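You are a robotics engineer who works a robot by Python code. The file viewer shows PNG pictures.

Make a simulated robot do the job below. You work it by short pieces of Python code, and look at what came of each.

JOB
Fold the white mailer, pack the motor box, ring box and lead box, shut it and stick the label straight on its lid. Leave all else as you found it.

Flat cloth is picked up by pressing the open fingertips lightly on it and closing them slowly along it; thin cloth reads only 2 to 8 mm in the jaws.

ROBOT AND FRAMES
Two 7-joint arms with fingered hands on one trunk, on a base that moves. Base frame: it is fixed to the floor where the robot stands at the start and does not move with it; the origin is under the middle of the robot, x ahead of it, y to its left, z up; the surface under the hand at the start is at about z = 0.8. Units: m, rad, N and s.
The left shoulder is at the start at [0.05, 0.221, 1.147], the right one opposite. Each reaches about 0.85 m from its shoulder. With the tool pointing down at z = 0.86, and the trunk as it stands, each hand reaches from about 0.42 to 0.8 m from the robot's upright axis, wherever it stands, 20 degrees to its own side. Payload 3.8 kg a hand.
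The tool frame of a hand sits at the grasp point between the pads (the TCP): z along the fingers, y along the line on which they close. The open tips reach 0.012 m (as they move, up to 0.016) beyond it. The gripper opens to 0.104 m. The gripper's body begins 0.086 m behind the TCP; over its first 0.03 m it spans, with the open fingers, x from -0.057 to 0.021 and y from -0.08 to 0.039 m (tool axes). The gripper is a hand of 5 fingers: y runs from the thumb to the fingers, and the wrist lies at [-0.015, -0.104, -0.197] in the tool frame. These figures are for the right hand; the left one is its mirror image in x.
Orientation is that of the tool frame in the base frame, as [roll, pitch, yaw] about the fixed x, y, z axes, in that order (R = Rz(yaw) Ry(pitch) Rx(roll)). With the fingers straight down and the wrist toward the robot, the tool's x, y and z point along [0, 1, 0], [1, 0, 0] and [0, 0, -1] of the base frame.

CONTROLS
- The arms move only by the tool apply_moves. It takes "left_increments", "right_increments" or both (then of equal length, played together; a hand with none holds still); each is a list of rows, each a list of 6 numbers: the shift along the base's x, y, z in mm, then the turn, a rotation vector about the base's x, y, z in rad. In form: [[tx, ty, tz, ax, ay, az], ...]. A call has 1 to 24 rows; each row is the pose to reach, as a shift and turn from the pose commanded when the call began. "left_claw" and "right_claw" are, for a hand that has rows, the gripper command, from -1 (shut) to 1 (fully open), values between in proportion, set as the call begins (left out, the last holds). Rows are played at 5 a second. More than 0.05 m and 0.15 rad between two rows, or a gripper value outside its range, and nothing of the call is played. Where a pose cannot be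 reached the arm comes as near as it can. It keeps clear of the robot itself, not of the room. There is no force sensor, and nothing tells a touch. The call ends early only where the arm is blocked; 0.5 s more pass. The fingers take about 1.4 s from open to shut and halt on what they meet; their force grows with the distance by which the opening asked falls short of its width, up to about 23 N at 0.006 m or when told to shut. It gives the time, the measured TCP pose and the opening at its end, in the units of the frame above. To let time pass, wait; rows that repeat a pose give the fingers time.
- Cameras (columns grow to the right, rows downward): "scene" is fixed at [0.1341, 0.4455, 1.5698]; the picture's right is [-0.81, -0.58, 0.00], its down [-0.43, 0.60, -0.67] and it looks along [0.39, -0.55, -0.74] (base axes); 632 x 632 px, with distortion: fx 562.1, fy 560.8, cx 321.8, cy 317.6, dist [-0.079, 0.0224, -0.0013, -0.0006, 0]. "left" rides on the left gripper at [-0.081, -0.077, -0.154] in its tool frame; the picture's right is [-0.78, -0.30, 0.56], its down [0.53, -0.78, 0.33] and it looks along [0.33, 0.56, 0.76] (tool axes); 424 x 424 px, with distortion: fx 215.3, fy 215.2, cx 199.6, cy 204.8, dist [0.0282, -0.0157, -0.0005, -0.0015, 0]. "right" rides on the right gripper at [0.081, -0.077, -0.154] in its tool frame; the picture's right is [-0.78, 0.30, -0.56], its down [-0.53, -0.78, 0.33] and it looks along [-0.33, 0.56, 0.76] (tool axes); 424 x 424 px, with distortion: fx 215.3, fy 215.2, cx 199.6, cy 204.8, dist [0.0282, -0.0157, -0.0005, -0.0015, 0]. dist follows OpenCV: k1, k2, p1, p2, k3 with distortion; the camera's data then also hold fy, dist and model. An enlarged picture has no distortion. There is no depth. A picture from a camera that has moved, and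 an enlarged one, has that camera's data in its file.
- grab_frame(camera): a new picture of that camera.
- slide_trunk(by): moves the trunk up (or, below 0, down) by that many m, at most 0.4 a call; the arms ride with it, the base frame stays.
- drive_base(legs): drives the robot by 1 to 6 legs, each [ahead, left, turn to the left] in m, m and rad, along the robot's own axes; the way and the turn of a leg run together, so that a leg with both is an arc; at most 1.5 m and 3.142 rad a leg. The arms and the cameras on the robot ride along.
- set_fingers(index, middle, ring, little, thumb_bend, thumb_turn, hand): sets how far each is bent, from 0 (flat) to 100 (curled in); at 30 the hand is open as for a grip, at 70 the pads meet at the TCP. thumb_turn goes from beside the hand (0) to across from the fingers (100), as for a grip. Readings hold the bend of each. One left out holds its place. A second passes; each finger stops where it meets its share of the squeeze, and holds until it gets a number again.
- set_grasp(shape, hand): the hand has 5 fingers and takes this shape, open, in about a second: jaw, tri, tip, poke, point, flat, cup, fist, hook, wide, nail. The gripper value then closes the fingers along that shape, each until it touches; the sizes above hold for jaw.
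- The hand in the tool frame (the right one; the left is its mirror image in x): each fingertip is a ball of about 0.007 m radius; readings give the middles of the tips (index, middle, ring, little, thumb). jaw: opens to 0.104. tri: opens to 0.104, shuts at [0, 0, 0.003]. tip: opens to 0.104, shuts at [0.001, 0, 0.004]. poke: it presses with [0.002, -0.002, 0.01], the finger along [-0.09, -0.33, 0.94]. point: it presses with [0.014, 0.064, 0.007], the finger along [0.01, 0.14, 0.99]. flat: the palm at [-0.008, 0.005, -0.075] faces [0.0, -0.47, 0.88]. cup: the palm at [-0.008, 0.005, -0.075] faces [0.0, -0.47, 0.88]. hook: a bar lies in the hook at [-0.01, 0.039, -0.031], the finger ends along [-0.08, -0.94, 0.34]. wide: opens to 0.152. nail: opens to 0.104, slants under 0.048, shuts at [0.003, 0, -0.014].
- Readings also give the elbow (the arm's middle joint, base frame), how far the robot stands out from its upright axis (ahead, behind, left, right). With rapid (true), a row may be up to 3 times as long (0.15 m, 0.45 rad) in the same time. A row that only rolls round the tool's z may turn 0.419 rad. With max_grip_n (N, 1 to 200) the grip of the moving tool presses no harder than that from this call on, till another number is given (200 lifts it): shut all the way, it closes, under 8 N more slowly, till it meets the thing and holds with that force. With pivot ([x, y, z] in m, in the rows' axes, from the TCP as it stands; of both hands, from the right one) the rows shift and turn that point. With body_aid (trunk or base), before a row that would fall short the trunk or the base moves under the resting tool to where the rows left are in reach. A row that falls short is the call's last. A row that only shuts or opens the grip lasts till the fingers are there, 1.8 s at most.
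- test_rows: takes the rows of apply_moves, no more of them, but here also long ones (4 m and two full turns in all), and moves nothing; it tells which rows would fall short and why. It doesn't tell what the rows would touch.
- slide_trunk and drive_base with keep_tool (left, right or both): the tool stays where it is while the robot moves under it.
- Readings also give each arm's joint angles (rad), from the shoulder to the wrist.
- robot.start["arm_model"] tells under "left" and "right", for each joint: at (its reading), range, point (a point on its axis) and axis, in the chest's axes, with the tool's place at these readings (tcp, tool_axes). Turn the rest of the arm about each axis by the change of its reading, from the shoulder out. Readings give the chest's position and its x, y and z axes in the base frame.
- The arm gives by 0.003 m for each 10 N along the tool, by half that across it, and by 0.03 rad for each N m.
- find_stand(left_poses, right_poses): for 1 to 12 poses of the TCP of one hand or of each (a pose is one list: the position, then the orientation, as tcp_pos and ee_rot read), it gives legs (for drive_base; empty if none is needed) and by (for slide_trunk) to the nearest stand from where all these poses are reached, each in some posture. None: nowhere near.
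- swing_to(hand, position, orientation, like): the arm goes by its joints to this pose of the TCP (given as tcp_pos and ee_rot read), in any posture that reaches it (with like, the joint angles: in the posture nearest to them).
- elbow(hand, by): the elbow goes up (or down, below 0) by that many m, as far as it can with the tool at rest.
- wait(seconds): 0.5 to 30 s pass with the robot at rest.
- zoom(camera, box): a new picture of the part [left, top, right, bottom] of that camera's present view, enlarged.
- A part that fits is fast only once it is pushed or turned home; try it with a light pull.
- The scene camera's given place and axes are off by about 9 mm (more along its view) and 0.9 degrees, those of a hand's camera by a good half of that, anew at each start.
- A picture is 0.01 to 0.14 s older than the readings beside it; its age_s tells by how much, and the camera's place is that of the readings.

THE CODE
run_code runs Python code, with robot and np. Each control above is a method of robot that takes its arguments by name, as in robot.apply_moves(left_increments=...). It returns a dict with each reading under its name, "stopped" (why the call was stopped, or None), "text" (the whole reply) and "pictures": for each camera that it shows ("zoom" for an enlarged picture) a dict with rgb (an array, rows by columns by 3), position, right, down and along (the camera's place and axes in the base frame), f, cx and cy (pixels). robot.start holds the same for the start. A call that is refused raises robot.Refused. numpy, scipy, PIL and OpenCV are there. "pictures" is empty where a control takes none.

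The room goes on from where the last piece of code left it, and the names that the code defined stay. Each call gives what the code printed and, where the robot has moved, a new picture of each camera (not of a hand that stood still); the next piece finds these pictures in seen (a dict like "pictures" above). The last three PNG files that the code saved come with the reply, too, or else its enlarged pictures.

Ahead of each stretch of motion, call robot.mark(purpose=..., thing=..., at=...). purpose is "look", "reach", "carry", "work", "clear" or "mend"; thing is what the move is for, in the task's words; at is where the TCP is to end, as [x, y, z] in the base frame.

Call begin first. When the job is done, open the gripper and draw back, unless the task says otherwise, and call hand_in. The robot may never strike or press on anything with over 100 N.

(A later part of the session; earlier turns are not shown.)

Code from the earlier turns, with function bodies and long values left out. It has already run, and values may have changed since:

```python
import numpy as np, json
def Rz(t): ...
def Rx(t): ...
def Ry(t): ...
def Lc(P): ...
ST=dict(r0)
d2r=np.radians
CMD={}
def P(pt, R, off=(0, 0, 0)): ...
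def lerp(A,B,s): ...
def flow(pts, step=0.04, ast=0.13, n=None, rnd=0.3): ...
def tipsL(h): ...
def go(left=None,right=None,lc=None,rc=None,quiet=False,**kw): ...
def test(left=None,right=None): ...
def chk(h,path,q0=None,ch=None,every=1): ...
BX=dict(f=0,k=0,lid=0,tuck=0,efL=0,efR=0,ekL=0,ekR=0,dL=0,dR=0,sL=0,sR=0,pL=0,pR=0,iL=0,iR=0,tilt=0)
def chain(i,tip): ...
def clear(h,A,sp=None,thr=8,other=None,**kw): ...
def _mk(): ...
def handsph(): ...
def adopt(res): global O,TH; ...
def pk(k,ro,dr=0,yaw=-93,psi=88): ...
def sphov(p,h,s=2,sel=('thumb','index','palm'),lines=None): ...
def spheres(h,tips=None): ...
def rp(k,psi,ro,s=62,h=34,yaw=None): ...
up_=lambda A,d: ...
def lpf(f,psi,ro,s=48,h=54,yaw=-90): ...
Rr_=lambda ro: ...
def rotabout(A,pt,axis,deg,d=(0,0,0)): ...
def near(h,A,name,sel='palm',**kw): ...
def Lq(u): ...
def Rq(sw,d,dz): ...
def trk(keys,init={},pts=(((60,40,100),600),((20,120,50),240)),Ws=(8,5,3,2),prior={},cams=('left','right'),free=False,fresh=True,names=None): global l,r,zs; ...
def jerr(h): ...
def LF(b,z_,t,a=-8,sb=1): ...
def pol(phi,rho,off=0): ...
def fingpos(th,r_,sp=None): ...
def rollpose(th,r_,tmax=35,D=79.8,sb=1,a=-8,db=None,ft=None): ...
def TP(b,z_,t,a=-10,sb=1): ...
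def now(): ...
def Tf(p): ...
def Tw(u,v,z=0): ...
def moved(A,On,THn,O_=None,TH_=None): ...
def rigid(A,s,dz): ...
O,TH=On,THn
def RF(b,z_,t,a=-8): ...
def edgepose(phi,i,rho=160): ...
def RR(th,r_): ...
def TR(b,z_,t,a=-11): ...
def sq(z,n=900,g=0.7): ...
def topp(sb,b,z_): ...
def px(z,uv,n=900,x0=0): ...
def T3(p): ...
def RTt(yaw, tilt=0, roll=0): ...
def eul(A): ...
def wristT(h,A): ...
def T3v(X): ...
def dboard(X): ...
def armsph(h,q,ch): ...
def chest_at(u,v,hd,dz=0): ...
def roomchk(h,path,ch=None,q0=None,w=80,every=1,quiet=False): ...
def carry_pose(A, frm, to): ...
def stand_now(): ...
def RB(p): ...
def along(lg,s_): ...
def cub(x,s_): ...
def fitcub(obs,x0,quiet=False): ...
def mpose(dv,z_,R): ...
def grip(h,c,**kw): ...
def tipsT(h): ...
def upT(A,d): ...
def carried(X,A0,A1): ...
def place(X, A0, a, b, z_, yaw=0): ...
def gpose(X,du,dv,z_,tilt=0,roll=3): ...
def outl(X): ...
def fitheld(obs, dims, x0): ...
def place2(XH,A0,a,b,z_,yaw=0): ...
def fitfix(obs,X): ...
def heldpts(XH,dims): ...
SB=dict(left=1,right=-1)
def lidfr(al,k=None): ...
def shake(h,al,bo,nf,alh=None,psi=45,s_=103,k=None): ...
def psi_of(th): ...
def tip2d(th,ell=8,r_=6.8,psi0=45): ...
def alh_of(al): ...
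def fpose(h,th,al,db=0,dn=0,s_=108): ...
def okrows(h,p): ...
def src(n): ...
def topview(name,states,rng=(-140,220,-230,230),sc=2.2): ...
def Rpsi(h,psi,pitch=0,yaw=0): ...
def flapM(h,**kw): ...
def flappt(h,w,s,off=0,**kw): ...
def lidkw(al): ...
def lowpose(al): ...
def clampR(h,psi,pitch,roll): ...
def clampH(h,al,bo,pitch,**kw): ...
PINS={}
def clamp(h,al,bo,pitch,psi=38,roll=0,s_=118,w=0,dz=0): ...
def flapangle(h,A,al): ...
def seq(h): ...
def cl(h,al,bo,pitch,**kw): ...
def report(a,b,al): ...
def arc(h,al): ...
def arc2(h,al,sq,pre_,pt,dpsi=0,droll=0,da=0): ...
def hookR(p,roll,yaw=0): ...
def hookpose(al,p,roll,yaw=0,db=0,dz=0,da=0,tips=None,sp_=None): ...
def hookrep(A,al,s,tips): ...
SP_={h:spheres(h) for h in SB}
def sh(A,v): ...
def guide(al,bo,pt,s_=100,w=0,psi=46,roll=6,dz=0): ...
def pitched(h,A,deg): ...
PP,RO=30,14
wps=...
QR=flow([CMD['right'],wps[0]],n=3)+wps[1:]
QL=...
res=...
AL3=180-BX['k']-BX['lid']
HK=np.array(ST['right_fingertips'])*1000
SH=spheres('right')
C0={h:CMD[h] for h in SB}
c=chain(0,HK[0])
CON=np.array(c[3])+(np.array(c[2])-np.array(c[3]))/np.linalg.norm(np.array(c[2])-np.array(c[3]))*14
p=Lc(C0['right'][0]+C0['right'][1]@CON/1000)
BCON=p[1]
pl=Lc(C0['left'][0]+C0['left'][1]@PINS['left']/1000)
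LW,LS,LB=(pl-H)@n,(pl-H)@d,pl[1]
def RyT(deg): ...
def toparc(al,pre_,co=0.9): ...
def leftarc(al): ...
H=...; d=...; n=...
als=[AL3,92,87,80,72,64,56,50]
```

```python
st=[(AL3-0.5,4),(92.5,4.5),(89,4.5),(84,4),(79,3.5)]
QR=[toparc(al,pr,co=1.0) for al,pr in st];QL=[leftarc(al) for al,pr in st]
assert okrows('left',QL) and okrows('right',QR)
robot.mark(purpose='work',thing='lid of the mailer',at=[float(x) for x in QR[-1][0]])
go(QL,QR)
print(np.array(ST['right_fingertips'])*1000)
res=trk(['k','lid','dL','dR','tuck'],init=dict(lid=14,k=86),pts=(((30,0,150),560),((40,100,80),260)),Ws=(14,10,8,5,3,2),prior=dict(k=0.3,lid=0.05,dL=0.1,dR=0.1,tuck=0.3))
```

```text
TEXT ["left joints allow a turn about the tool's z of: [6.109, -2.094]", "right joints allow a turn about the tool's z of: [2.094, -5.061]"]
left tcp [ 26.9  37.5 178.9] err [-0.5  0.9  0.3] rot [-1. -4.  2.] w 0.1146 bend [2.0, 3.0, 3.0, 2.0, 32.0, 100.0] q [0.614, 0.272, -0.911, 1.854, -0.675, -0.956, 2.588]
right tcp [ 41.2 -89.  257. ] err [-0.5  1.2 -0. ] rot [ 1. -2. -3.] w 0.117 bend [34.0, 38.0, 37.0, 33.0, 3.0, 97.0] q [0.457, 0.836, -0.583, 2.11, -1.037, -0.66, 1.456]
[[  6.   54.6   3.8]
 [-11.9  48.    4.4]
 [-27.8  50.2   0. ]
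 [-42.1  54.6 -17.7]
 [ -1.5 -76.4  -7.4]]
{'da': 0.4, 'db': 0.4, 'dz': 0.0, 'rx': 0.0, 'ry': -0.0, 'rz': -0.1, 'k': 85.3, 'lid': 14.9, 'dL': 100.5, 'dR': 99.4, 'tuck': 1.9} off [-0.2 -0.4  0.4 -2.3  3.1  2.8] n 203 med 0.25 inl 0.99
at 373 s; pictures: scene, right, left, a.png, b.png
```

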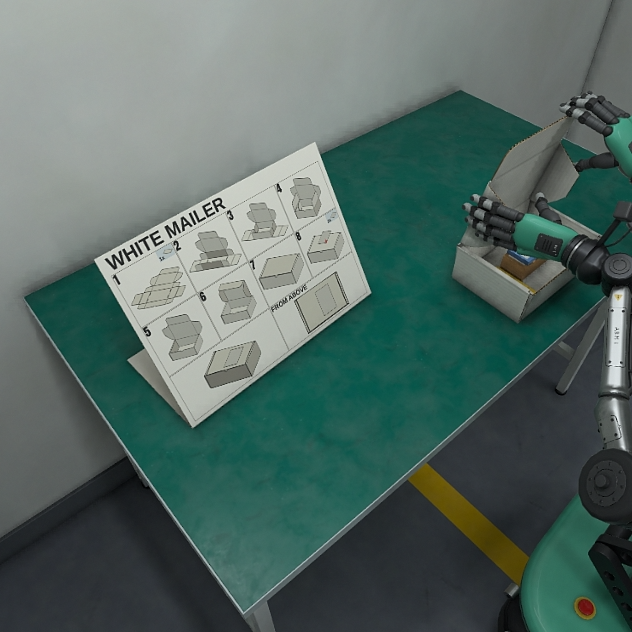

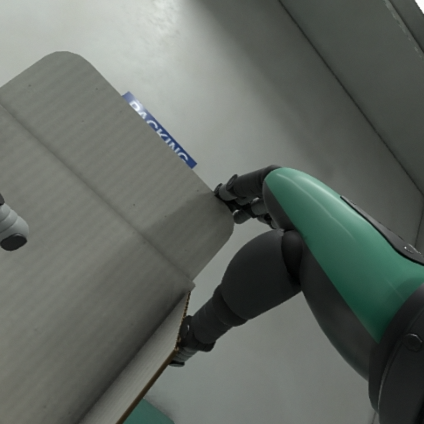

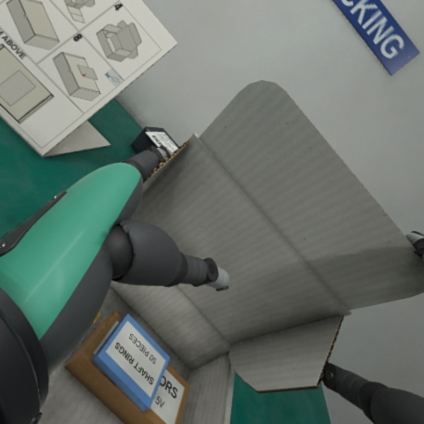

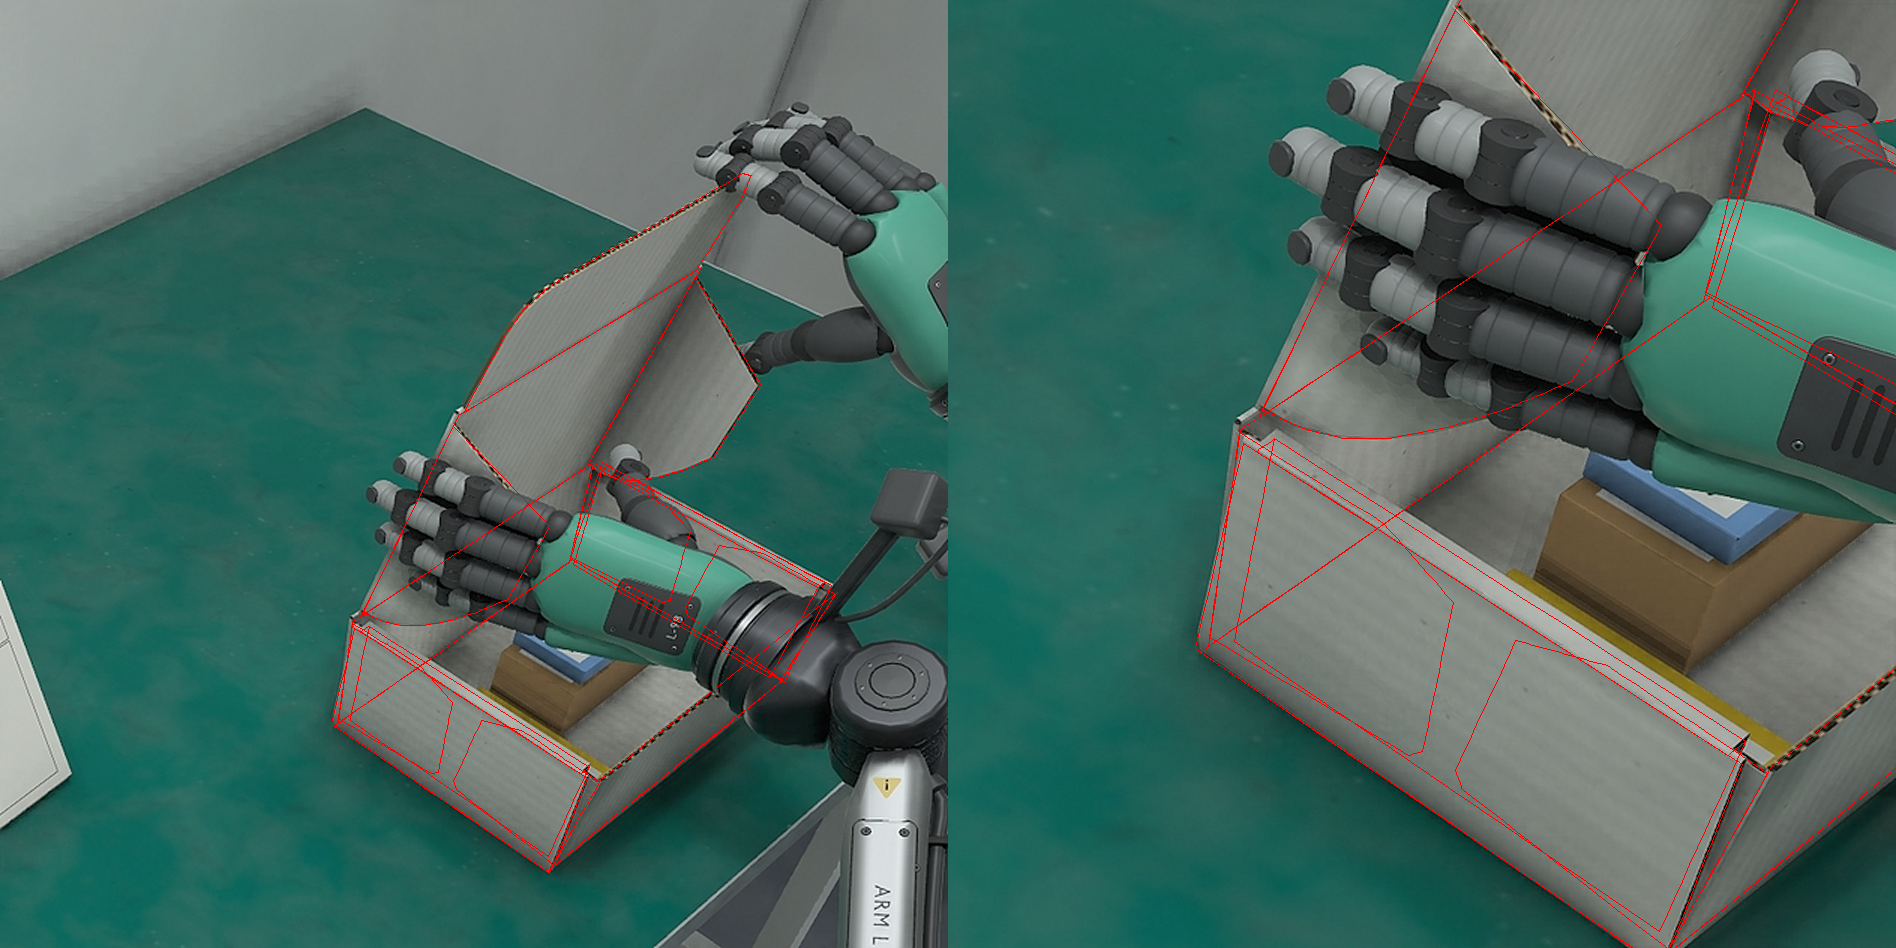

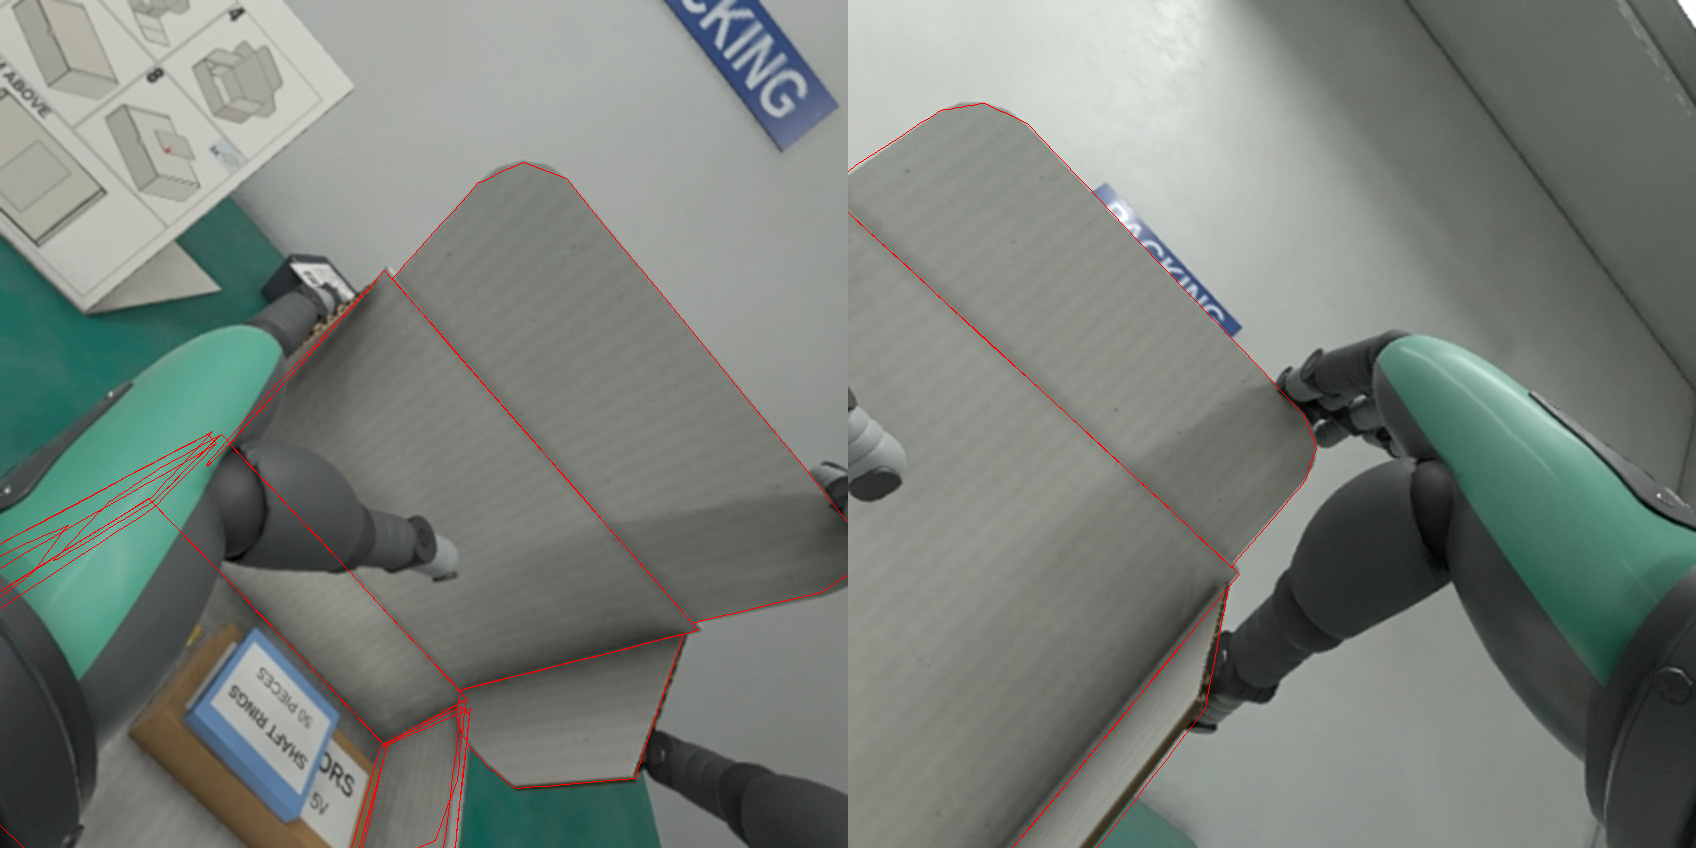

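```python
print(res);SH=spheres('right');HK=np.array(ST['right_fingertips'])*1000;SP_['left']=spheres('left')
THL=np.array(ST['left_fingertips'])[4]*1000
def support(al,s_,pitch,psi=50,roll=4,bo=6,w=9.3):
    H,d,n=lidfr(al);R=clampR('left',psi,pitch,roll);A=P(H+s_*d+w*n,R,THL);pin=Lc(A[0]+R@PINS['left']/1000)
    return sh(A,[0,111.85+8.2+bo-pin[1],0])
for al,s_,pt,ro in((45,136,0,4),(45,136,-6,0),(45,140,-6,-4),(48,136,-6,-4),(48,140,-10,-4),(48,132,-6,-8),(50,135,-10,-8)):
    A=support(al,s_,pt,roll=ro);mx=None
    for ph in range(30,100,2):
        c=[x for x in clear('left',A,sp=SP_['left'],thr=1,lid=180-BX['k']-al,tuck=ph,dL=92) if x.startswith('tuck')]
        if c: mx=(ph,c);break
    print(al,s_,pt,ro,Lc(A[0]).round(0),mx,clear('left',A,sp=SP_['left'],thr=8,lid=180-BX['k']-al,dL=90))
```

```text
{'da': 0.4, 'db': 0.4, 'dz': 0.0, 'rx': 0.0, 'ry': -0.0, 'rz': -0.1, 'k': 85.3, 'lid': 14.9, 'dL': 100.5, 'dR': 99.4, 'tuck': 1.9}
45 136 0 4 [  3.  47. 166.] (40, ['tuck:thumb0 1']) ['lid:thumbT -1', 'tuck:palm 5', 'dL:palm -1']
45 136 -6 0 [  4.  47. 167.] (54, ['tuck:thumb0 -1']) ['lid:thumbT -1', 'dL:palm -6']
45 140 -6 -4 [  1.  48. 168.] (56, ['tuck:thumb0 -1']) ['lid:thumbT -1', 'dL:palm -6']
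48 136 -6 -4 [  9.  48. 170.] (62, ['tuck:thumb0 -0']) ['lid:thumbT -1', 'dL:palm -6']
48 140 -10 -4 [  6.  48. 175.] (62, ['tuck:thumb0 0']) ['lid:thumbT -1', 'dL:palm -7']
48 132 -6 -8 [ 12.  49. 165.] (70, ['tuck:thumb0 0']) ['lid:littleT -1', 'dL:palm -8']
50 135 -10 -8 [ 13.  49. 172.] (74, ['tuck:thumb0 -1']) ['lid:little2 -2', 'dL:palm -8']
at 373 s; pictures: none, as the robot has not moved
```

```python
def toparc2(al,pre_,p,rel):
    H,d,n=lidfr(al);rel=d2r(rel);q=H+228*d+(8.0-pre_)*(np.cos(rel)*d-np.sin(rel)*n);q[1]=BCON
    return P(q,RyT(p-30)@C0['right'][1],CON)
AS=47
seqA=[(73,3,None),(67,2.5,None),(61.5,2,None),(57,1.5,-5),(53.5,1,1),(51,1,8),(49,1,15),(47.5,0.5,22),(AS,0.5,28)]
SUP=support(AS,133,-6,roll=-3)
QR=[];QL=[]
for al,pr,p in seqA:
    p=30-(AL3-al) if p is None else p;rel=25+(p-30)+(AL3-al);QR.append(toparc2(al,pr,p,rel))
    f=np.clip((60-al)/(60-AS),0,1);QL.append(lerp(leftarc(al),support(al,133,-6,roll=-3,w=9.3+3*(1-f)),f))
for (al,pr,p),a,b in zip(seqA,QL,QR):
    H,d,n=lidfr(al);X=Lc(HK/1000@b[1].T+b[0]);kw=dict(lid=180-BX['k']-al,dL=97,dR=99 if al>55 else 89)
    print(round(al),Lc(b[0]).round(0),[(round((x-H)@n),round((x-H)@d),round(x[1])) for x in X[[0,1,4]]],clear('right',b,sp=SH,thr=8,**kw),clear('left',a,sp=SP_['left'],thr=6,other=(b,SH),**kw))
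print(okrows('left',QL),okrows('right',QR));chk('right',QR,every=3);chk('left',QL,every=8);test(QL,QR)
```

```text
73 [ 23. -90. 252.] [(-16, 229, -70), (-16, 227, -89), (46, 120, -111)] ['tuck:index2 -3', 'dR:thumbT -2'] ['lid:index2 3', 'dL:index0 -1']
67 [  6. -90. 245.] [(-16, 230, -70), (-16, 227, -89), (45, 120, -111)] ['tuck:index2 -2', 'dR:thumbT -2'] ['lid:index2 3', 'dL:index0 -1']
62 [-10. -90. 237.] [(-16, 230, -70), (-16, 228, -89), (45, 121, -111)] ['tuck:index2 -2', 'dR:thumbT -2'] ['lid:index1 3', 'dL:index0 -1']
57 [-25. -90. 229.] [(-17, 229, -70), (-17, 227, -89), (51, 124, -111)] ['tuck:index2 -1', 'dR:thumbT -1'] ['lid:middle1 3', 'dL:index0 -1']
54 [-40. -90. 220.] [(-17, 227, -70), (-17, 225, -89), (67, 134, -111)] ['tuck:index2 -1', 'dR:thumbT 0'] ['lid:ring2 4', 'dL:palm -1']
51 [-53. -90. 213.] [(-16, 224, -70), (-16, 222, -89), (82, 147, -111)] ['tuck:index2 -1'] ['lid:ring1 4', 'dL:palm 1']
49 [-65. -90. 208.] [(-16, 222, -70), (-15, 220, -89), (93, 161, -111)] ['tuck:index2 -1'] ['lid:littleT 3', 'dL:palm 1']
48 [-74. -90. 205.] [(-15, 220, -70), (-14, 218, -89), (102, 175, -111)] ['tuck:index2 -1'] ['lid:thumbT 1', 'dL:littleT 1']
47 [-80. -90. 204.] [(-14, 218, -70), (-13, 217, -89), (107, 187, -111)] ['tuck:index2 -1'] ['lid:thumbT -1', 'dL:littleT 0']
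True True
0 [ 0.39  0.86 -0.61  2.11 -1.32 -0.71  1.67] e0.1 elb [-416. -369.  156.] wr [-184. -136.  182.]
3 [ 0.31  0.9  -0.74  2.05 -1.79 -0.97  1.97] e0.0 elb [-434. -376.  156.] wr [-212. -136.  115.]
6 [ 0.16  1.08 -0.66  2.37 -1.27 -0.93  1.63] e0.0 elb [-461. -410.  193.] wr [-279. -136.  165.]
8 [ 0.22  1.16 -0.67  2.46 -0.94 -0.95  1.49] e15.2 elb [-453. -421.  215.] wr [-289. -136.  194.]
0 [ 0.58  0.28 -0.93  1.87 -0.74 -0.95  2.63] e0.0 elb [-394.  345.   95.] wr [-200.   90.  172.]
8 [ 0.44  0.33 -0.81  1.83 -1.   -0.58  2.95] e0.0 elb [-430.  357.   82.] wr [-194.  131.  126.]
every row is in reach
left fingertips at the last pose, as now bent (base frame): [[0.391, -0.343, 0.976], [0.403, -0.344, 0.96], [0.395, -0.344, 0.937], [0.374, -0.343, 0.915], [0.293, -0.424, 0.969]]
right fingertips at the last pose, as now bent (base frame): [[0.232, -0.507, 1.047], [0.228, -0.524, 1.045], [0.225, -0.539, 1.052], [0.21, -0.549, 1.067], [0.163, -0.532, 0.942]]
at 373 s; pictures: scene
```

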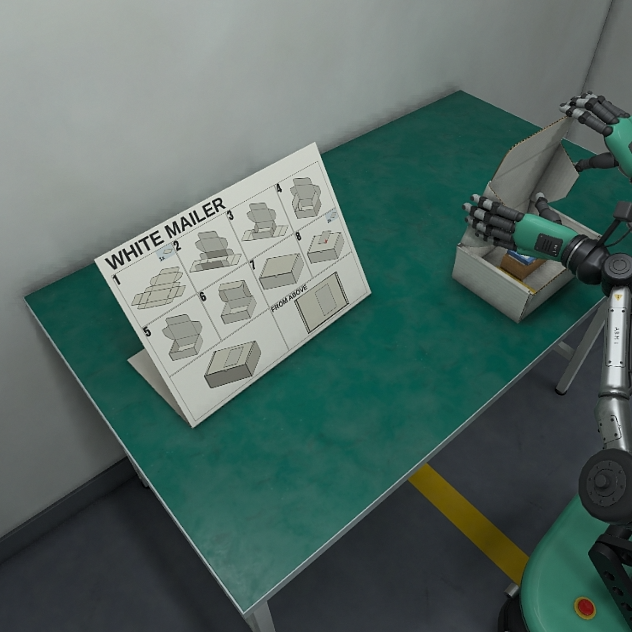

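```python
seqA=[(73,3.3,None),(67,3,None),(61.5,2.5,None),(57,2,-6),(53.5,1.5,-3),(50.5,1,3),(48.3,1,9),(AS,0.5,14)]
QR=[];QL=[]
for al,pr,p in seqA:
    p=30-(AL3-al) if p is None else p;rel=25+(p-30)+(AL3-al);QR.append(toparc2(al,pr,p,rel))
    f=np.clip((60-al)/(60-AS),0,1);QL.append(lerp(leftarc(al),support(al,133,-6,roll=-3,w=10.3+3*(1-f)),f))
assert okrows('left',QL) and okrows('right',QR)
chk('right',QR,every=7)
robot.mark(purpose='work',thing='lid of the mailer',at=[float(x) for x in QR[-1][0]])
go(QL,QR)
print(np.array(ST['right_fingertips'])*1000);print(tipsL('left').round(0));print(tipsL('right').round(0))
res=trk(['k','lid','dL','dR','tuck'],init=dict(lid=47,k=85.5,dL=93,dR=89,tuck=3),pts=(((0,0,120),480),((20,100,90),260)),Ws=(14,10,8,5,3,2),prior=dict(k=0.3,lid=0.05,dL=0.1,dR=0.1,tuck=0.1))
```

```text
0 [ 0.39  0.86 -0.61  2.11 -1.32 -0.71  1.67] e0.1 elb [-416. -369.  156.] wr [-184. -136.  182.]
7 [ 0.14  1.07 -0.67  2.37 -1.33 -0.94  1.66] e0.0 elb [-465. -409.  191.] wr [-284. -136.  156.]
TEXT ["left joints allow a turn about the tool's z of: [0.175, -2.618]", "right joints allow a turn about the tool's z of: [2.094, -1.047]"]
left tcp [  9.2  47.1 166.9] err [ 0.8 -0.7  0.9] rot [4. 3. 1.] w 0.114 bend [2.0, 3.0, 3.0, 2.0, 32.0, 100.0] q [0.398, 0.288, -0.756, 1.833, -0.988, -0.538, 2.883]
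right tcp [-71.2 -88.2 201.8] err [-1.4  2.  -1.1] rot [ 1. -6. -0.] w 0.1158 bend [35.0, 38.0, 37.0, 32.0, 0.0, 97.0] q [0.017, 0.97, -0.541, 2.367, -1.374, -0.845, 1.625]
[[  5.   52.3   3.6]
 [-11.9  48.    4.4]
 [-27.8  50.2   0. ]
 [-43.   56.3 -17.7]
 [ -0.9 -77.5  -8.6]]
[[ 66. 124. 180.]
 [ 80. 124. 160.]
 [ 71. 122. 138.]
 [ 49. 120. 113.]
 [-12.  22. 170.]]
[[ -56.  -70.  249.]
 [ -55.  -87.  249.]
 [ -58. -102.  256.]
 [ -72. -116.  269.]
 [ -97. -109.  131.]]
{'da': 9.4, 'db': -7.0, 'dz': 0.0, 'rx': 0.0, 'ry': -0.0, 'rz': -6.2, 'k': 85.2, 'lid': 45.8, 'dL': 85.7, 'dR': 89.3, 'tuck': 6.2} off [-1.   0.5  0.8  0.7  0.8  1.1] n 263 med 0.24 inl 1.00
at 375 s; pictures: scene, right, left, a.png, b.png
```

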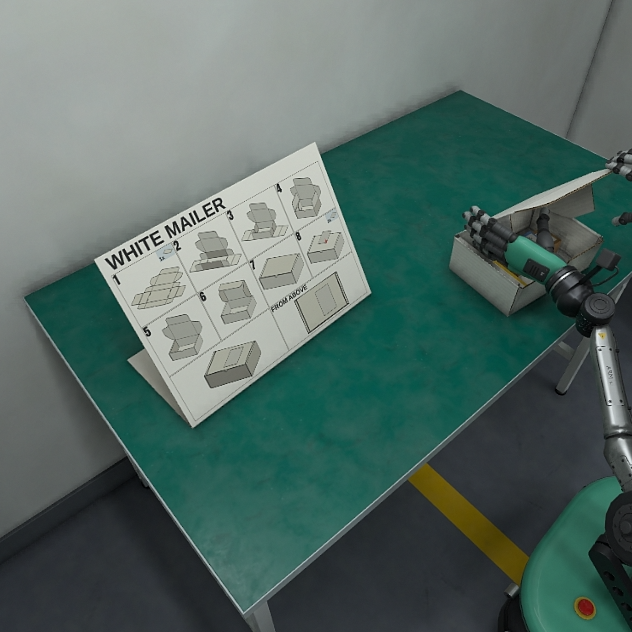

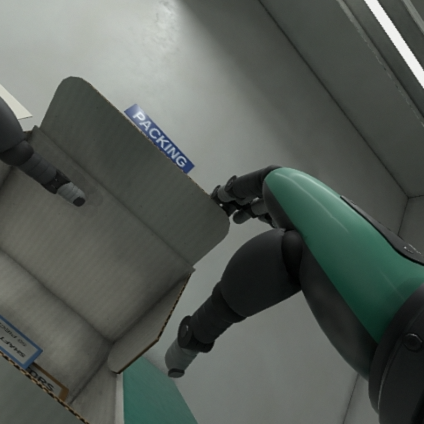

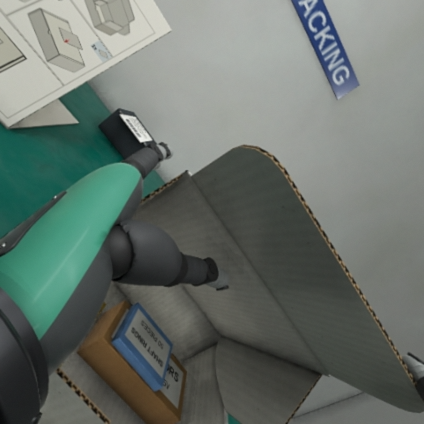

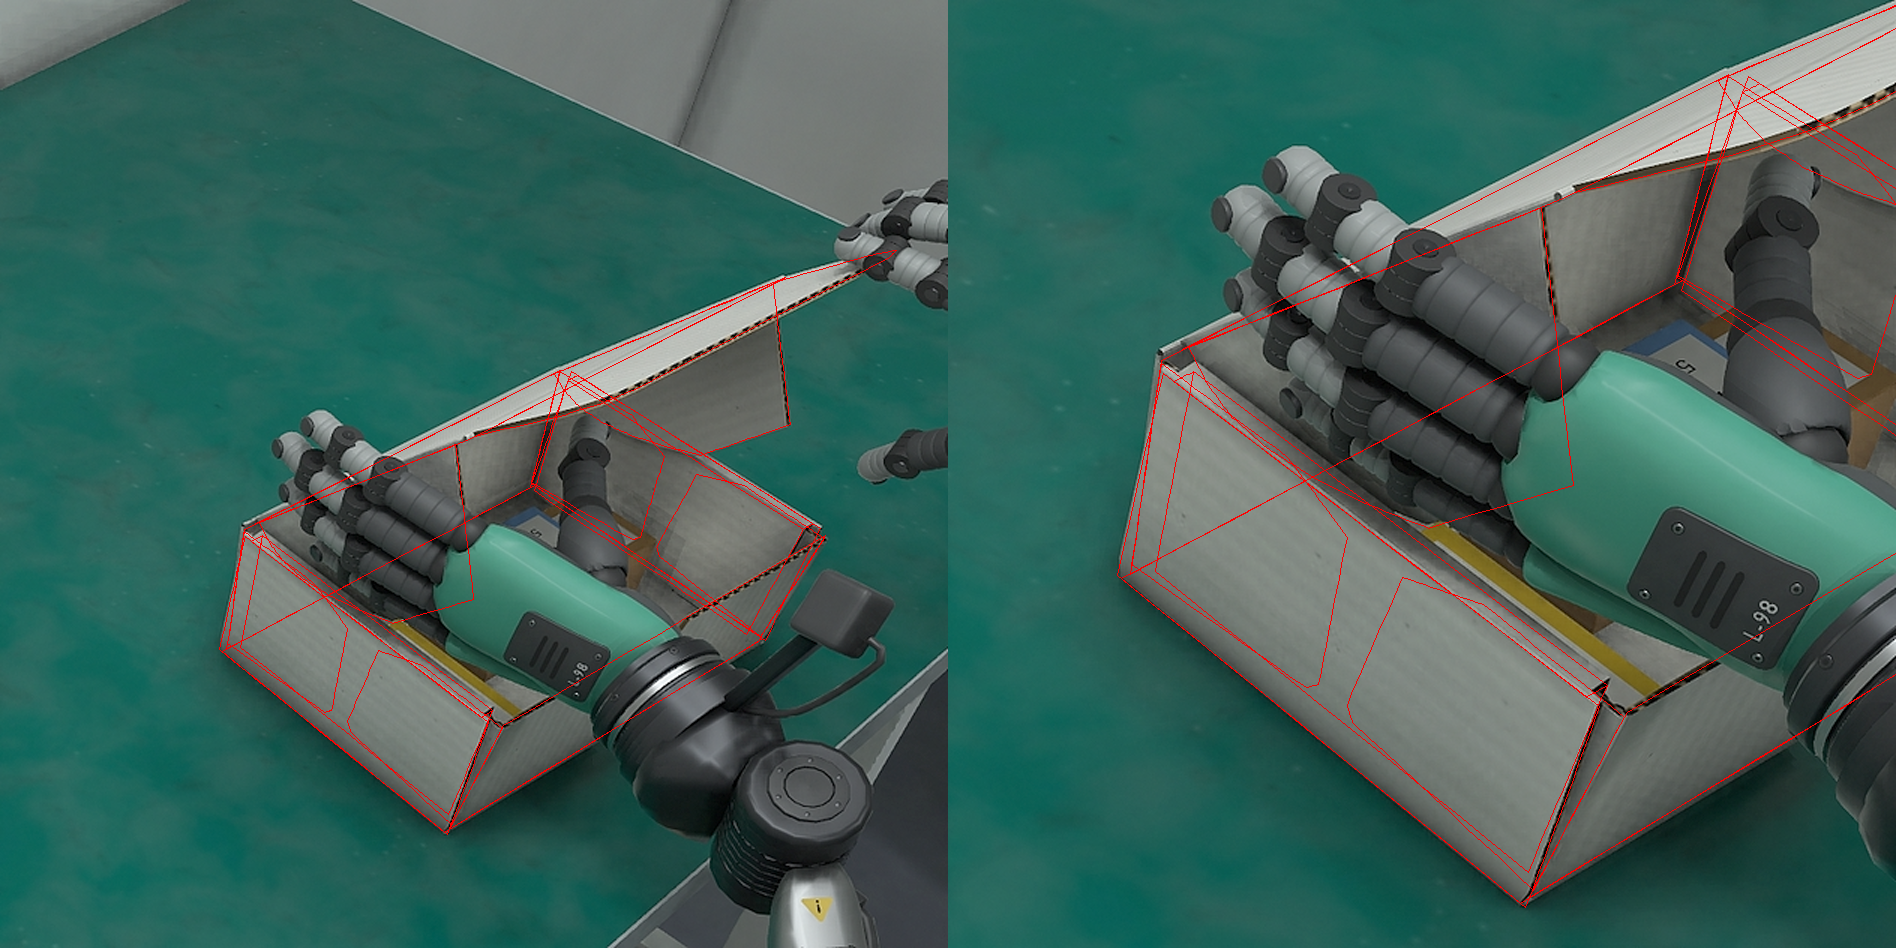

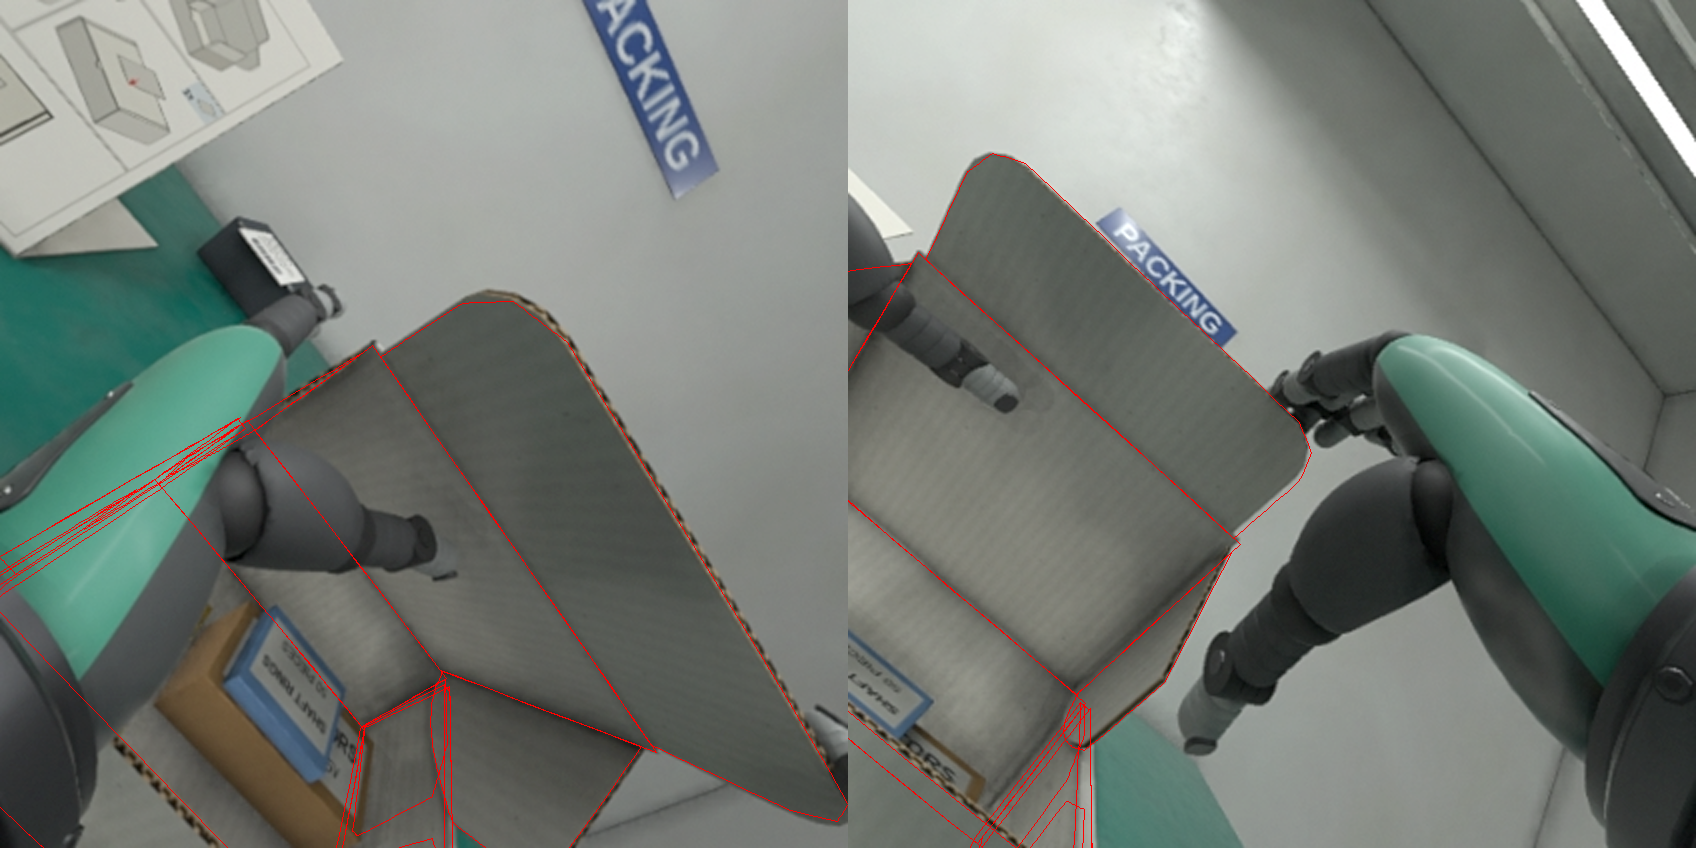

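```python
adopt(res);BX['dL']=89;AL4=180-BX['k']-BX['lid'];print(AL4)
SH=spheres('right');HK=np.array(ST['right_fingertips'])*1000;SP_['left']=spheres('left')
H,d,n=lidfr(AL4);th=tipsL('left')[4];print('thumb w,s,b',(th-H)@n,(th-H)@d,th[1]);print(tipsL('right').round(0))
for al in np.arange(49,40,-0.5):
    c=[x for x in clear('left',CMD['left'],sp=SP_['left'],thr=-0.5,lid=180-BX['k']-al) if x.startswith('lid')]
    if c: print('lid meets',al,c);ALS=al;break
for ph in range(30,100,4): print(ph,clear('left',CMD['left'],sp=SP_['left'],thr=5,lid=180-BX['k']-ALS,tuck=ph))
print((Rz(-TH)@CMD['right'][1]).round(2))
```

```text
O [ 0.307 -0.458  0.799] TH -18.31 edge a -160.4
49.0
thumb w,s,b 22.75287881369549 140.5247173091012 26.12766993115151
[[ -59.  -70.  249.]
 [ -56.  -87.  249.]
 [ -56. -102.  256.]
 [ -69. -117.  269.]
 [ -94. -113.  131.]]
lid meets 43.0 ['lid:thumbT -1']
30 ['lid:thumbT -1', 'dL:palm -3']
34 ['lid:thumbT -1', 'dL:palm -3']
38 ['lid:thumbT -1', 'dL:palm -3']
42 ['lid:thumbT -1', 'dL:palm -3']
46 ['lid:thumbT -1', 'tuck:thumb0 3', 'dL:palm -3']
50 ['lid:thumbT -1', 'tuck:thumb0 -1', 'dL:palm -3']
54 ['lid:thumbT -1', 'tuck:thumb0 -5', 'dL:palm -3']
58 ['lid:thumbT -1', 'tuck:thumb0 -10', 'dL:palm -3']
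62 ['lid:thumbT -1', 'tuck:thumb0 -15', 'dL:palm -3']
66 ['lid:thumbT -1', 'tuck:thumb0 -17', 'dL:palm -3']
70 ['lid:thumbT -1', 'tuck:thumb0 -15', 'dL:palm -3']
74 ['lid:thumbT -1', 'tuck:thumb1 -11', 'dL:palm -3']
78 ['lid:thumbT -1', 'tuck:thumb1 -11', 'dL:palm -3']
82 ['lid:thumbT -1', 'tuck:thumb1 -10', 'dL:palm -3']
86 ['lid:thumbT -1', 'tuck:thumb1 -10', 'dL:palm -3']
90 ['lid:thumbT -1', 'tuck:thumb2 -10', 'dL:palm -3']
94 ['lid:thumbT -1', 'tuck:thumb2 -9', 'dL:palm -3']
98 ['lid:thumbT -1', 'tuck:thumb2 -9', 'dL:palm -3']
[[-0.19  0.2   0.96]
 [ 0.95  0.28  0.13]
 [-0.24  0.94 -0.24]]
at 375 s; pictures: none, as the robot has not moved
```

```python
def phimax(A,al):
    for ph in range(40,100,2):
        if [x for x in clear('left',A,sp=SP_['left'],thr=0,lid=180-BX['k']-al,tuck=ph) if x.startswith('tuck')]: return ph
    return 100
def support2(al,s_,b,R):
    H,d,n=lidfr(al);p=H+s_*d+9.0*n;p[1]=b;return P(p,R,THL)
RL0=CMD['left'][1]
for al in(47,49):
  for s_ in(124,132):
    for b in(30,42,54):
      for dp,dr in((0,0),(0,-8),(-4,-8)):
        R=RyT(dp)@Rz(TH)@Rx(d2r(dr))@Rz(-TH)@RL0;A=support2(al,s_,b,R)
        print(al,s_,b,dp,dr,(Lc(A[0])-Lc(CMD['left'][0])).round(0),phimax(A,al),[c for c in clear('left',A,sp=SP_['left'],thr=6,lid=180-BX['k']-al) if 'lid:thumbT' not in c])
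```

```text
47 124 30 0 0 [19.  3. -6.] 68 ['dL:palm -3']
47 124 30 0 -8 [19.  3. -9.] 76 ['f:palm 1', 'efL:palm 3', 'dL:palm -5', 'sL:palm 4', 'pL:palm 1', 'iL:palm 2']
47 124 30 -4 -8 [20.  3. -8.] 80 ['f:palm -5', 'efL:palm 1', 'dL:palm -6', 'sL:palm 2', 'pL:palm -2', 'iL:palm -1']
47 124 42 0 0 [19. 15. -6.] 70 []
47 124 42 0 -8 [19. 15. -9.] 78 ['f:palm 1', 'efL:palm 3', 'dL:palm 4', 'sL:palm 2', 'pL:palm 0', 'iL:palm 2']
47 124 42 -4 -8 [20. 15. -8.] 82 ['f:palm -5', 'efL:palm -3', 'dL:palm 4', 'sL:palm -3', 'pL:palm -5', 'iL:palm -3']
47 124 54 0 0 [19. 27. -6.] 72 []
47 124 54 0 -8 [19. 27. -9.] 78 ['f:palm 3', 'efL:palm 4', 'dL:thumb0 6', 'sL:palm 3', 'pL:palm 2']
47 124 54 -4 -8 [20. 27. -8.] 84 ['f:palm -2', 'efL:palm -1', 'dL:thumb0 3', 'sL:palm -3', 'pL:palm -2', 'iL:palm 2']
47 132 30 0 0 [14.  3.  0.] 62 ['dL:palm -2']
47 132 30 0 -8 [14.  3. -4.] 70 ['dL:palm -5']
47 132 30 -4 -8 [14.  3. -2.] 74 ['f:palm 1', 'dL:palm -6', 'pL:palm 3', 'iL:palm 4']
47 132 42 0 0 [14. 15.  0.] 62 []
47 132 42 0 -8 [14. 15. -4.] 70 ['dL:palm 4']
47 132 42 -4 -8 [14. 15. -2.] 74 ['f:palm 1', 'efL:palm 4', 'dL:palm 4', 'sL:palm 3', 'pL:palm 1', 'iL:palm 3']
47 132 54 0 0 [14. 27.  0.] 64 []
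47 132 54 0 -8 [14. 27. -4.] 72 []
47 132 54 -4 -8 [14. 27. -2.] 76 ['f:palm 3', 'efL:palm 5', 'sL:palm 4', 'pL:palm 3']
49 124 30 0 0 [22.  3. -3.] 70 ['dL:palm -3']
49 124 30 0 -8 [22.  3. -6.] 78 ['f:palm 4', 'dL:palm -6', 'pL:palm 4', 'iL:palm 6']
49 124 30 -4 -8 [23.  3. -5.] 82 ['f:palm -2', 'efL:palm 4', 'dL:palm -6', 'sL:palm 5', 'pL:palm 1', 'iL:palm 2']
49 124 42 0 0 [22. 15. -3.] 72 []
49 124 42 0 -8 [22. 15. -6.] 80 ['f:palm 4', 'efL:palm 6', 'dL:palm 4', 'sL:palm 5', 'pL:palm 3', 'iL:palm 5']
49 124 42 -4 -8 [23. 15. -5.] 84 ['f:palm -2', 'efL:palm 0', 'dL:palm 3', 'sL:palm -0', 'pL:palm -2', 'iL:palm -0']
49 124 54 0 0 [22. 27. -3.] 74 []
49 124 54 0 -8 [22. 27. -6.] 80 ['f:palm 5', 'dL:thumb0 5', 'sL:palm 5', 'pL:palm 5']
49 124 54 -4 -8 [23. 27. -5.] 86 ['f:palm -1', 'efL:palm 1', 'dL:thumb0 1', 'sL:palm -1', 'pL:palm -1', 'iL:palm 3']
49 132 30 0 0 [17.  3.  4.] 64 ['dL:palm -2']
49 132 30 0 -8 [17.  3. -0.] 72 ['dL:palm -6']
49 132 30 -4 -8 [17.  3.  1.] 76 ['f:palm 4', 'dL:palm -6']
49 132 42 0 0 [17. 15.  4.] 66 []
49 132 42 0 -8 [17. 15. -0.] 72 ['dL:palm 4']
49 132 42 -4 -8 [17. 15.  1.] 76 ['f:palm 4', 'dL:palm 3', 'pL:palm 5']
49 132 54 0 0 [17. 27.  4.] 66 []
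49 132 54 0 -8 [17. 27. -0.] 74 []
49 132 54 -4 -8 [17. 27.  1.] 78 ['f:palm 6', 'sL:palm 6']
at 375 s; pictures: none, as the robot has not moved
```

```python
AS=48
SUP=support2(AS,127,39,Rz(TH)@Rx(d2r(-2))@Rz(-TH)@RL0);print(phimax(SUP,AS),clear('left',SUP,sp=SP_['left'],thr=6,lid=180-BX['k']-AS))
RR0=CMD['right'][1];c=np.array(chain(0,HK[0]));ax=(Rz(-TH)@RR0)@(c[3]-c[2]);SIG=np.degrees(np.arctan2(-ax[2],ax[0]));print('finger slope',SIG)
def tuckfr(al,ph):
    H,d,n=lidfr(al);t=d2r(al-ph);return H+155*d,np.array([-np.cos(t),0,np.sin(t)]),np.array([np.sin(t),0,np.cos(t)])
C,e,o=tuckfr(AL4,BX['tuck']);tp=Lc(CMD['right'][0]+RR0@HK[0]/1000);print('tip along,off',(tp-C)@e,(tp-C)@o,tp[1]);BT=tp[1];L1=(tp-C)@e;OFF0=(tp-C)@o
def foldpose(al,ph,R,b,L=59,off=7.8,tip=None):
    C,e,o=tuckfr(al,ph);p=C+L*e+off*o;p[1]=b;return P(p,R,HK[0] if tip is None else tip)
phs=[BX['tuck'],7,14,24,34,44,54,62];QR=[];QL=[]
for i,ph in enumerate(phs):
    al=AL4 if i==0 else AS;off=7.8+(OFF0-7.8)*np.clip((al-ph-SIG)/(AL4-BX['tuck']-SIG),0,1)
    QR.append(foldpose(al,ph,RR0,BT,L=L1+(59-L1)*min(1,i/4),off=off));QL.append(lerp(CMD['left'],SUP,0.65) if i==0 else SUP)
    print(ph,Lc(QR[-1][0]).round(0),clear('right',QR[-1],sp=SH,thr=8,other=(QL[-1],SP_['left']),lid=180-BX['k']-al,tuck=ph))
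print(okrows('left',QL),okrows('right',QR));chk('right',QR,every=7);test(QL,QR)
```

```text
70 ['lid:thumbT -1', 'dL:palm 5']
finger slope 13.821438454977567
tip along,off 66.30637785320724 12.54871433394871 -71.45839672545165
6.2 [-70. -91. 203.] ['tuck:index2 -1']
7 [-72. -91. 198.] ['tuck:index2 -2']
14 [-77. -91. 191.] ['tuck:index2 -3']
24 [-83. -91. 180.] ['tuck:index2 -2']
34 [-87. -91. 169.] ['tuck:index2 -2']
44 [-90. -91. 159.] ['tuck:indexT -1']
54 [-91. -91. 148.] ['tuck:middleT -2']
62 [-91. -91. 140.] ['tuck:middleT -2']
True True
0 [ 0.02  0.98 -0.53  2.36 -1.36 -0.84  1.64] e0.0 elb [-449. -441.  171.] wr [-277. -160.  156.]
7 [-0.05  0.95 -0.64  2.25 -1.62 -0.92  1.81] e0.0 elb [-465. -436.  162.] wr [-298. -160.   93.]
every row is in reach
left fingertips at the last pose, as now bent (base frame): [[0.412, -0.334, 0.973], [0.424, -0.339, 0.953], [0.415, -0.339, 0.93], [0.394, -0.338, 0.907], [0.314, -0.418, 0.967]]
right fingertips at the last pose, as now bent (base frame): [[0.211, -0.5, 0.985], [0.208, -0.518, 0.986], [0.202, -0.532, 0.992], [0.185, -0.542, 1.006], [0.163, -0.53, 0.867]]
at 375 s; pictures: scene
```

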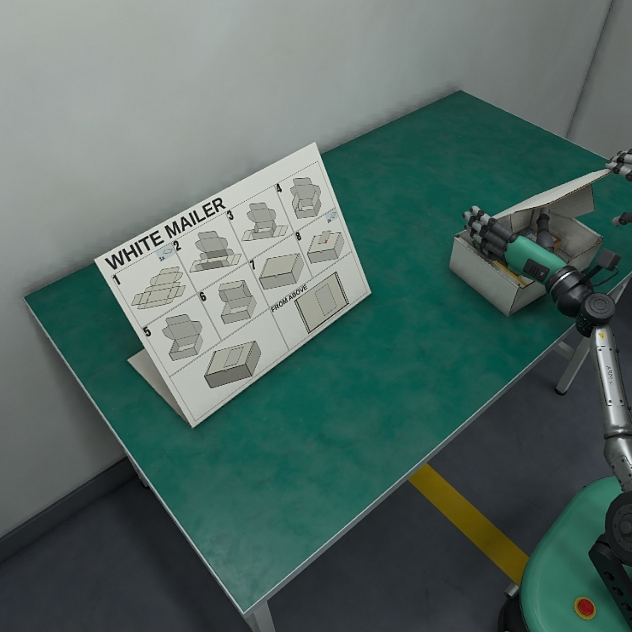

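```python
BT2=BT+28
QR=[sh(CMD['right'],[6,10,5]),sh(CMD['right'],[13,24,2])];QL=[lerp(CMD['left'],SUP,0.45),lerp(CMD['left'],SUP,0.9)]
for ph in(7,14,24,34,44,54,63):
    t=AS-ph;off=7.8+16*np.sin(d2r(max(0,t-SIG)))
    QR.append(foldpose(AS,ph,RR0,BT2,L=57,off=off));QL.append(SUP)
    print(ph,Lc(QR[-1][0]).round(0),clear('right',QR[-1],sp=SH,thr=8,other=(QL[-1],SP_['left']),lid=180-BX['k']-AS,tuck=ph))
assert okrows('left',QL) and okrows('right',QR)
robot.mark(purpose='work',thing='tuck flap of the mailer lid',at=[float(x) for x in QR[-1][0]])
go(QL,QR)
print(np.array(ST['right_fingertips'])*1000);print(tipsL('left').round(0));print(tipsL('right').round(0))
res=trk(['k','lid','dL','dR','tuck'],init=dict(lid=48,tuck=60),pts=(((0,0,120),480),((20,100,90),260)),Ws=(14,10,8,5,3,2),prior=dict(k=0.5,lid=0.05,dL=0.3,dR=0.3,tuck=0.03))
```

```text
7 [-65. -63. 196.] ['tuck:index1 -4']
14 [-71. -63. 190.] ['tuck:index2 -2']
24 [-79. -63. 180.] ['tuck:index2 -2']
34 [-85. -63. 168.] ['tuck:index2 -2']
44 [-88. -63. 159.] ['tuck:indexT -1']
54 [-89. -63. 149.] ['tuck:middleT -2']
63 [-89. -63. 140.] ['tuck:middleT -2']
TEXT ["left joints allow a turn about the tool's z of: [0.0, -2.793]", "right joints allow a turn about the tool's z of: [2.094, -4.712]"]
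left tcp [ 11.3  65.6 163.1] err [-0.4 -0.9 -0. ] rot [ 7. -3.  0.] w 0.121 bend [2.0, 3.0, 3.0, 2.0, 32.0, 100.0] q [0.377, 0.218, -0.665, 1.759, -1.023, -0.431, 2.901]
right tcp [-90.2 -61.9 140.1] err [-1.5  1.3  0.5] rot [ 3. -7. -1.] w 0.1126 bend [37.0, 38.0, 37.0, 32.0, 0.0, 97.0] q [0.03, 0.841, -0.721, 2.218, -1.623, -0.904, 1.721]
[[  4.4  48.6   4.7]
 [-11.9  48.    4.4]
 [-27.8  50.2   0. ]
 [-43.   56.3 -17.7]
 [ -0.9 -77.5  -8.6]]
[[ 59. 149. 173.]
 [ 73. 149. 154.]
 [ 65. 145. 132.]
 [ 43. 141. 107.]
 [-10.  34. 160.]]
[[ -77.  -44.  184.]
 [ -75.  -59.  187.]
 [ -75.  -75.  194.]
 [ -88.  -90.  208.]
 [-113.  -85.   69.]]
{'da': 6.2, 'db': -5.0, 'dz': 0.0, 'rx': 0.0, 'ry': 0.0, 'rz': -2.0, 'k': 85.8, 'lid': 50.5, 'dL': 88.3, 'dR': 94.5, 'tuck': 41.4} off [-1.6 -0.7 -1.3  1.1  2.4  3.5] n 87 med 0.56 inl 0.98
at 378 s; pictures: scene, right, left, a.png, b.png
```

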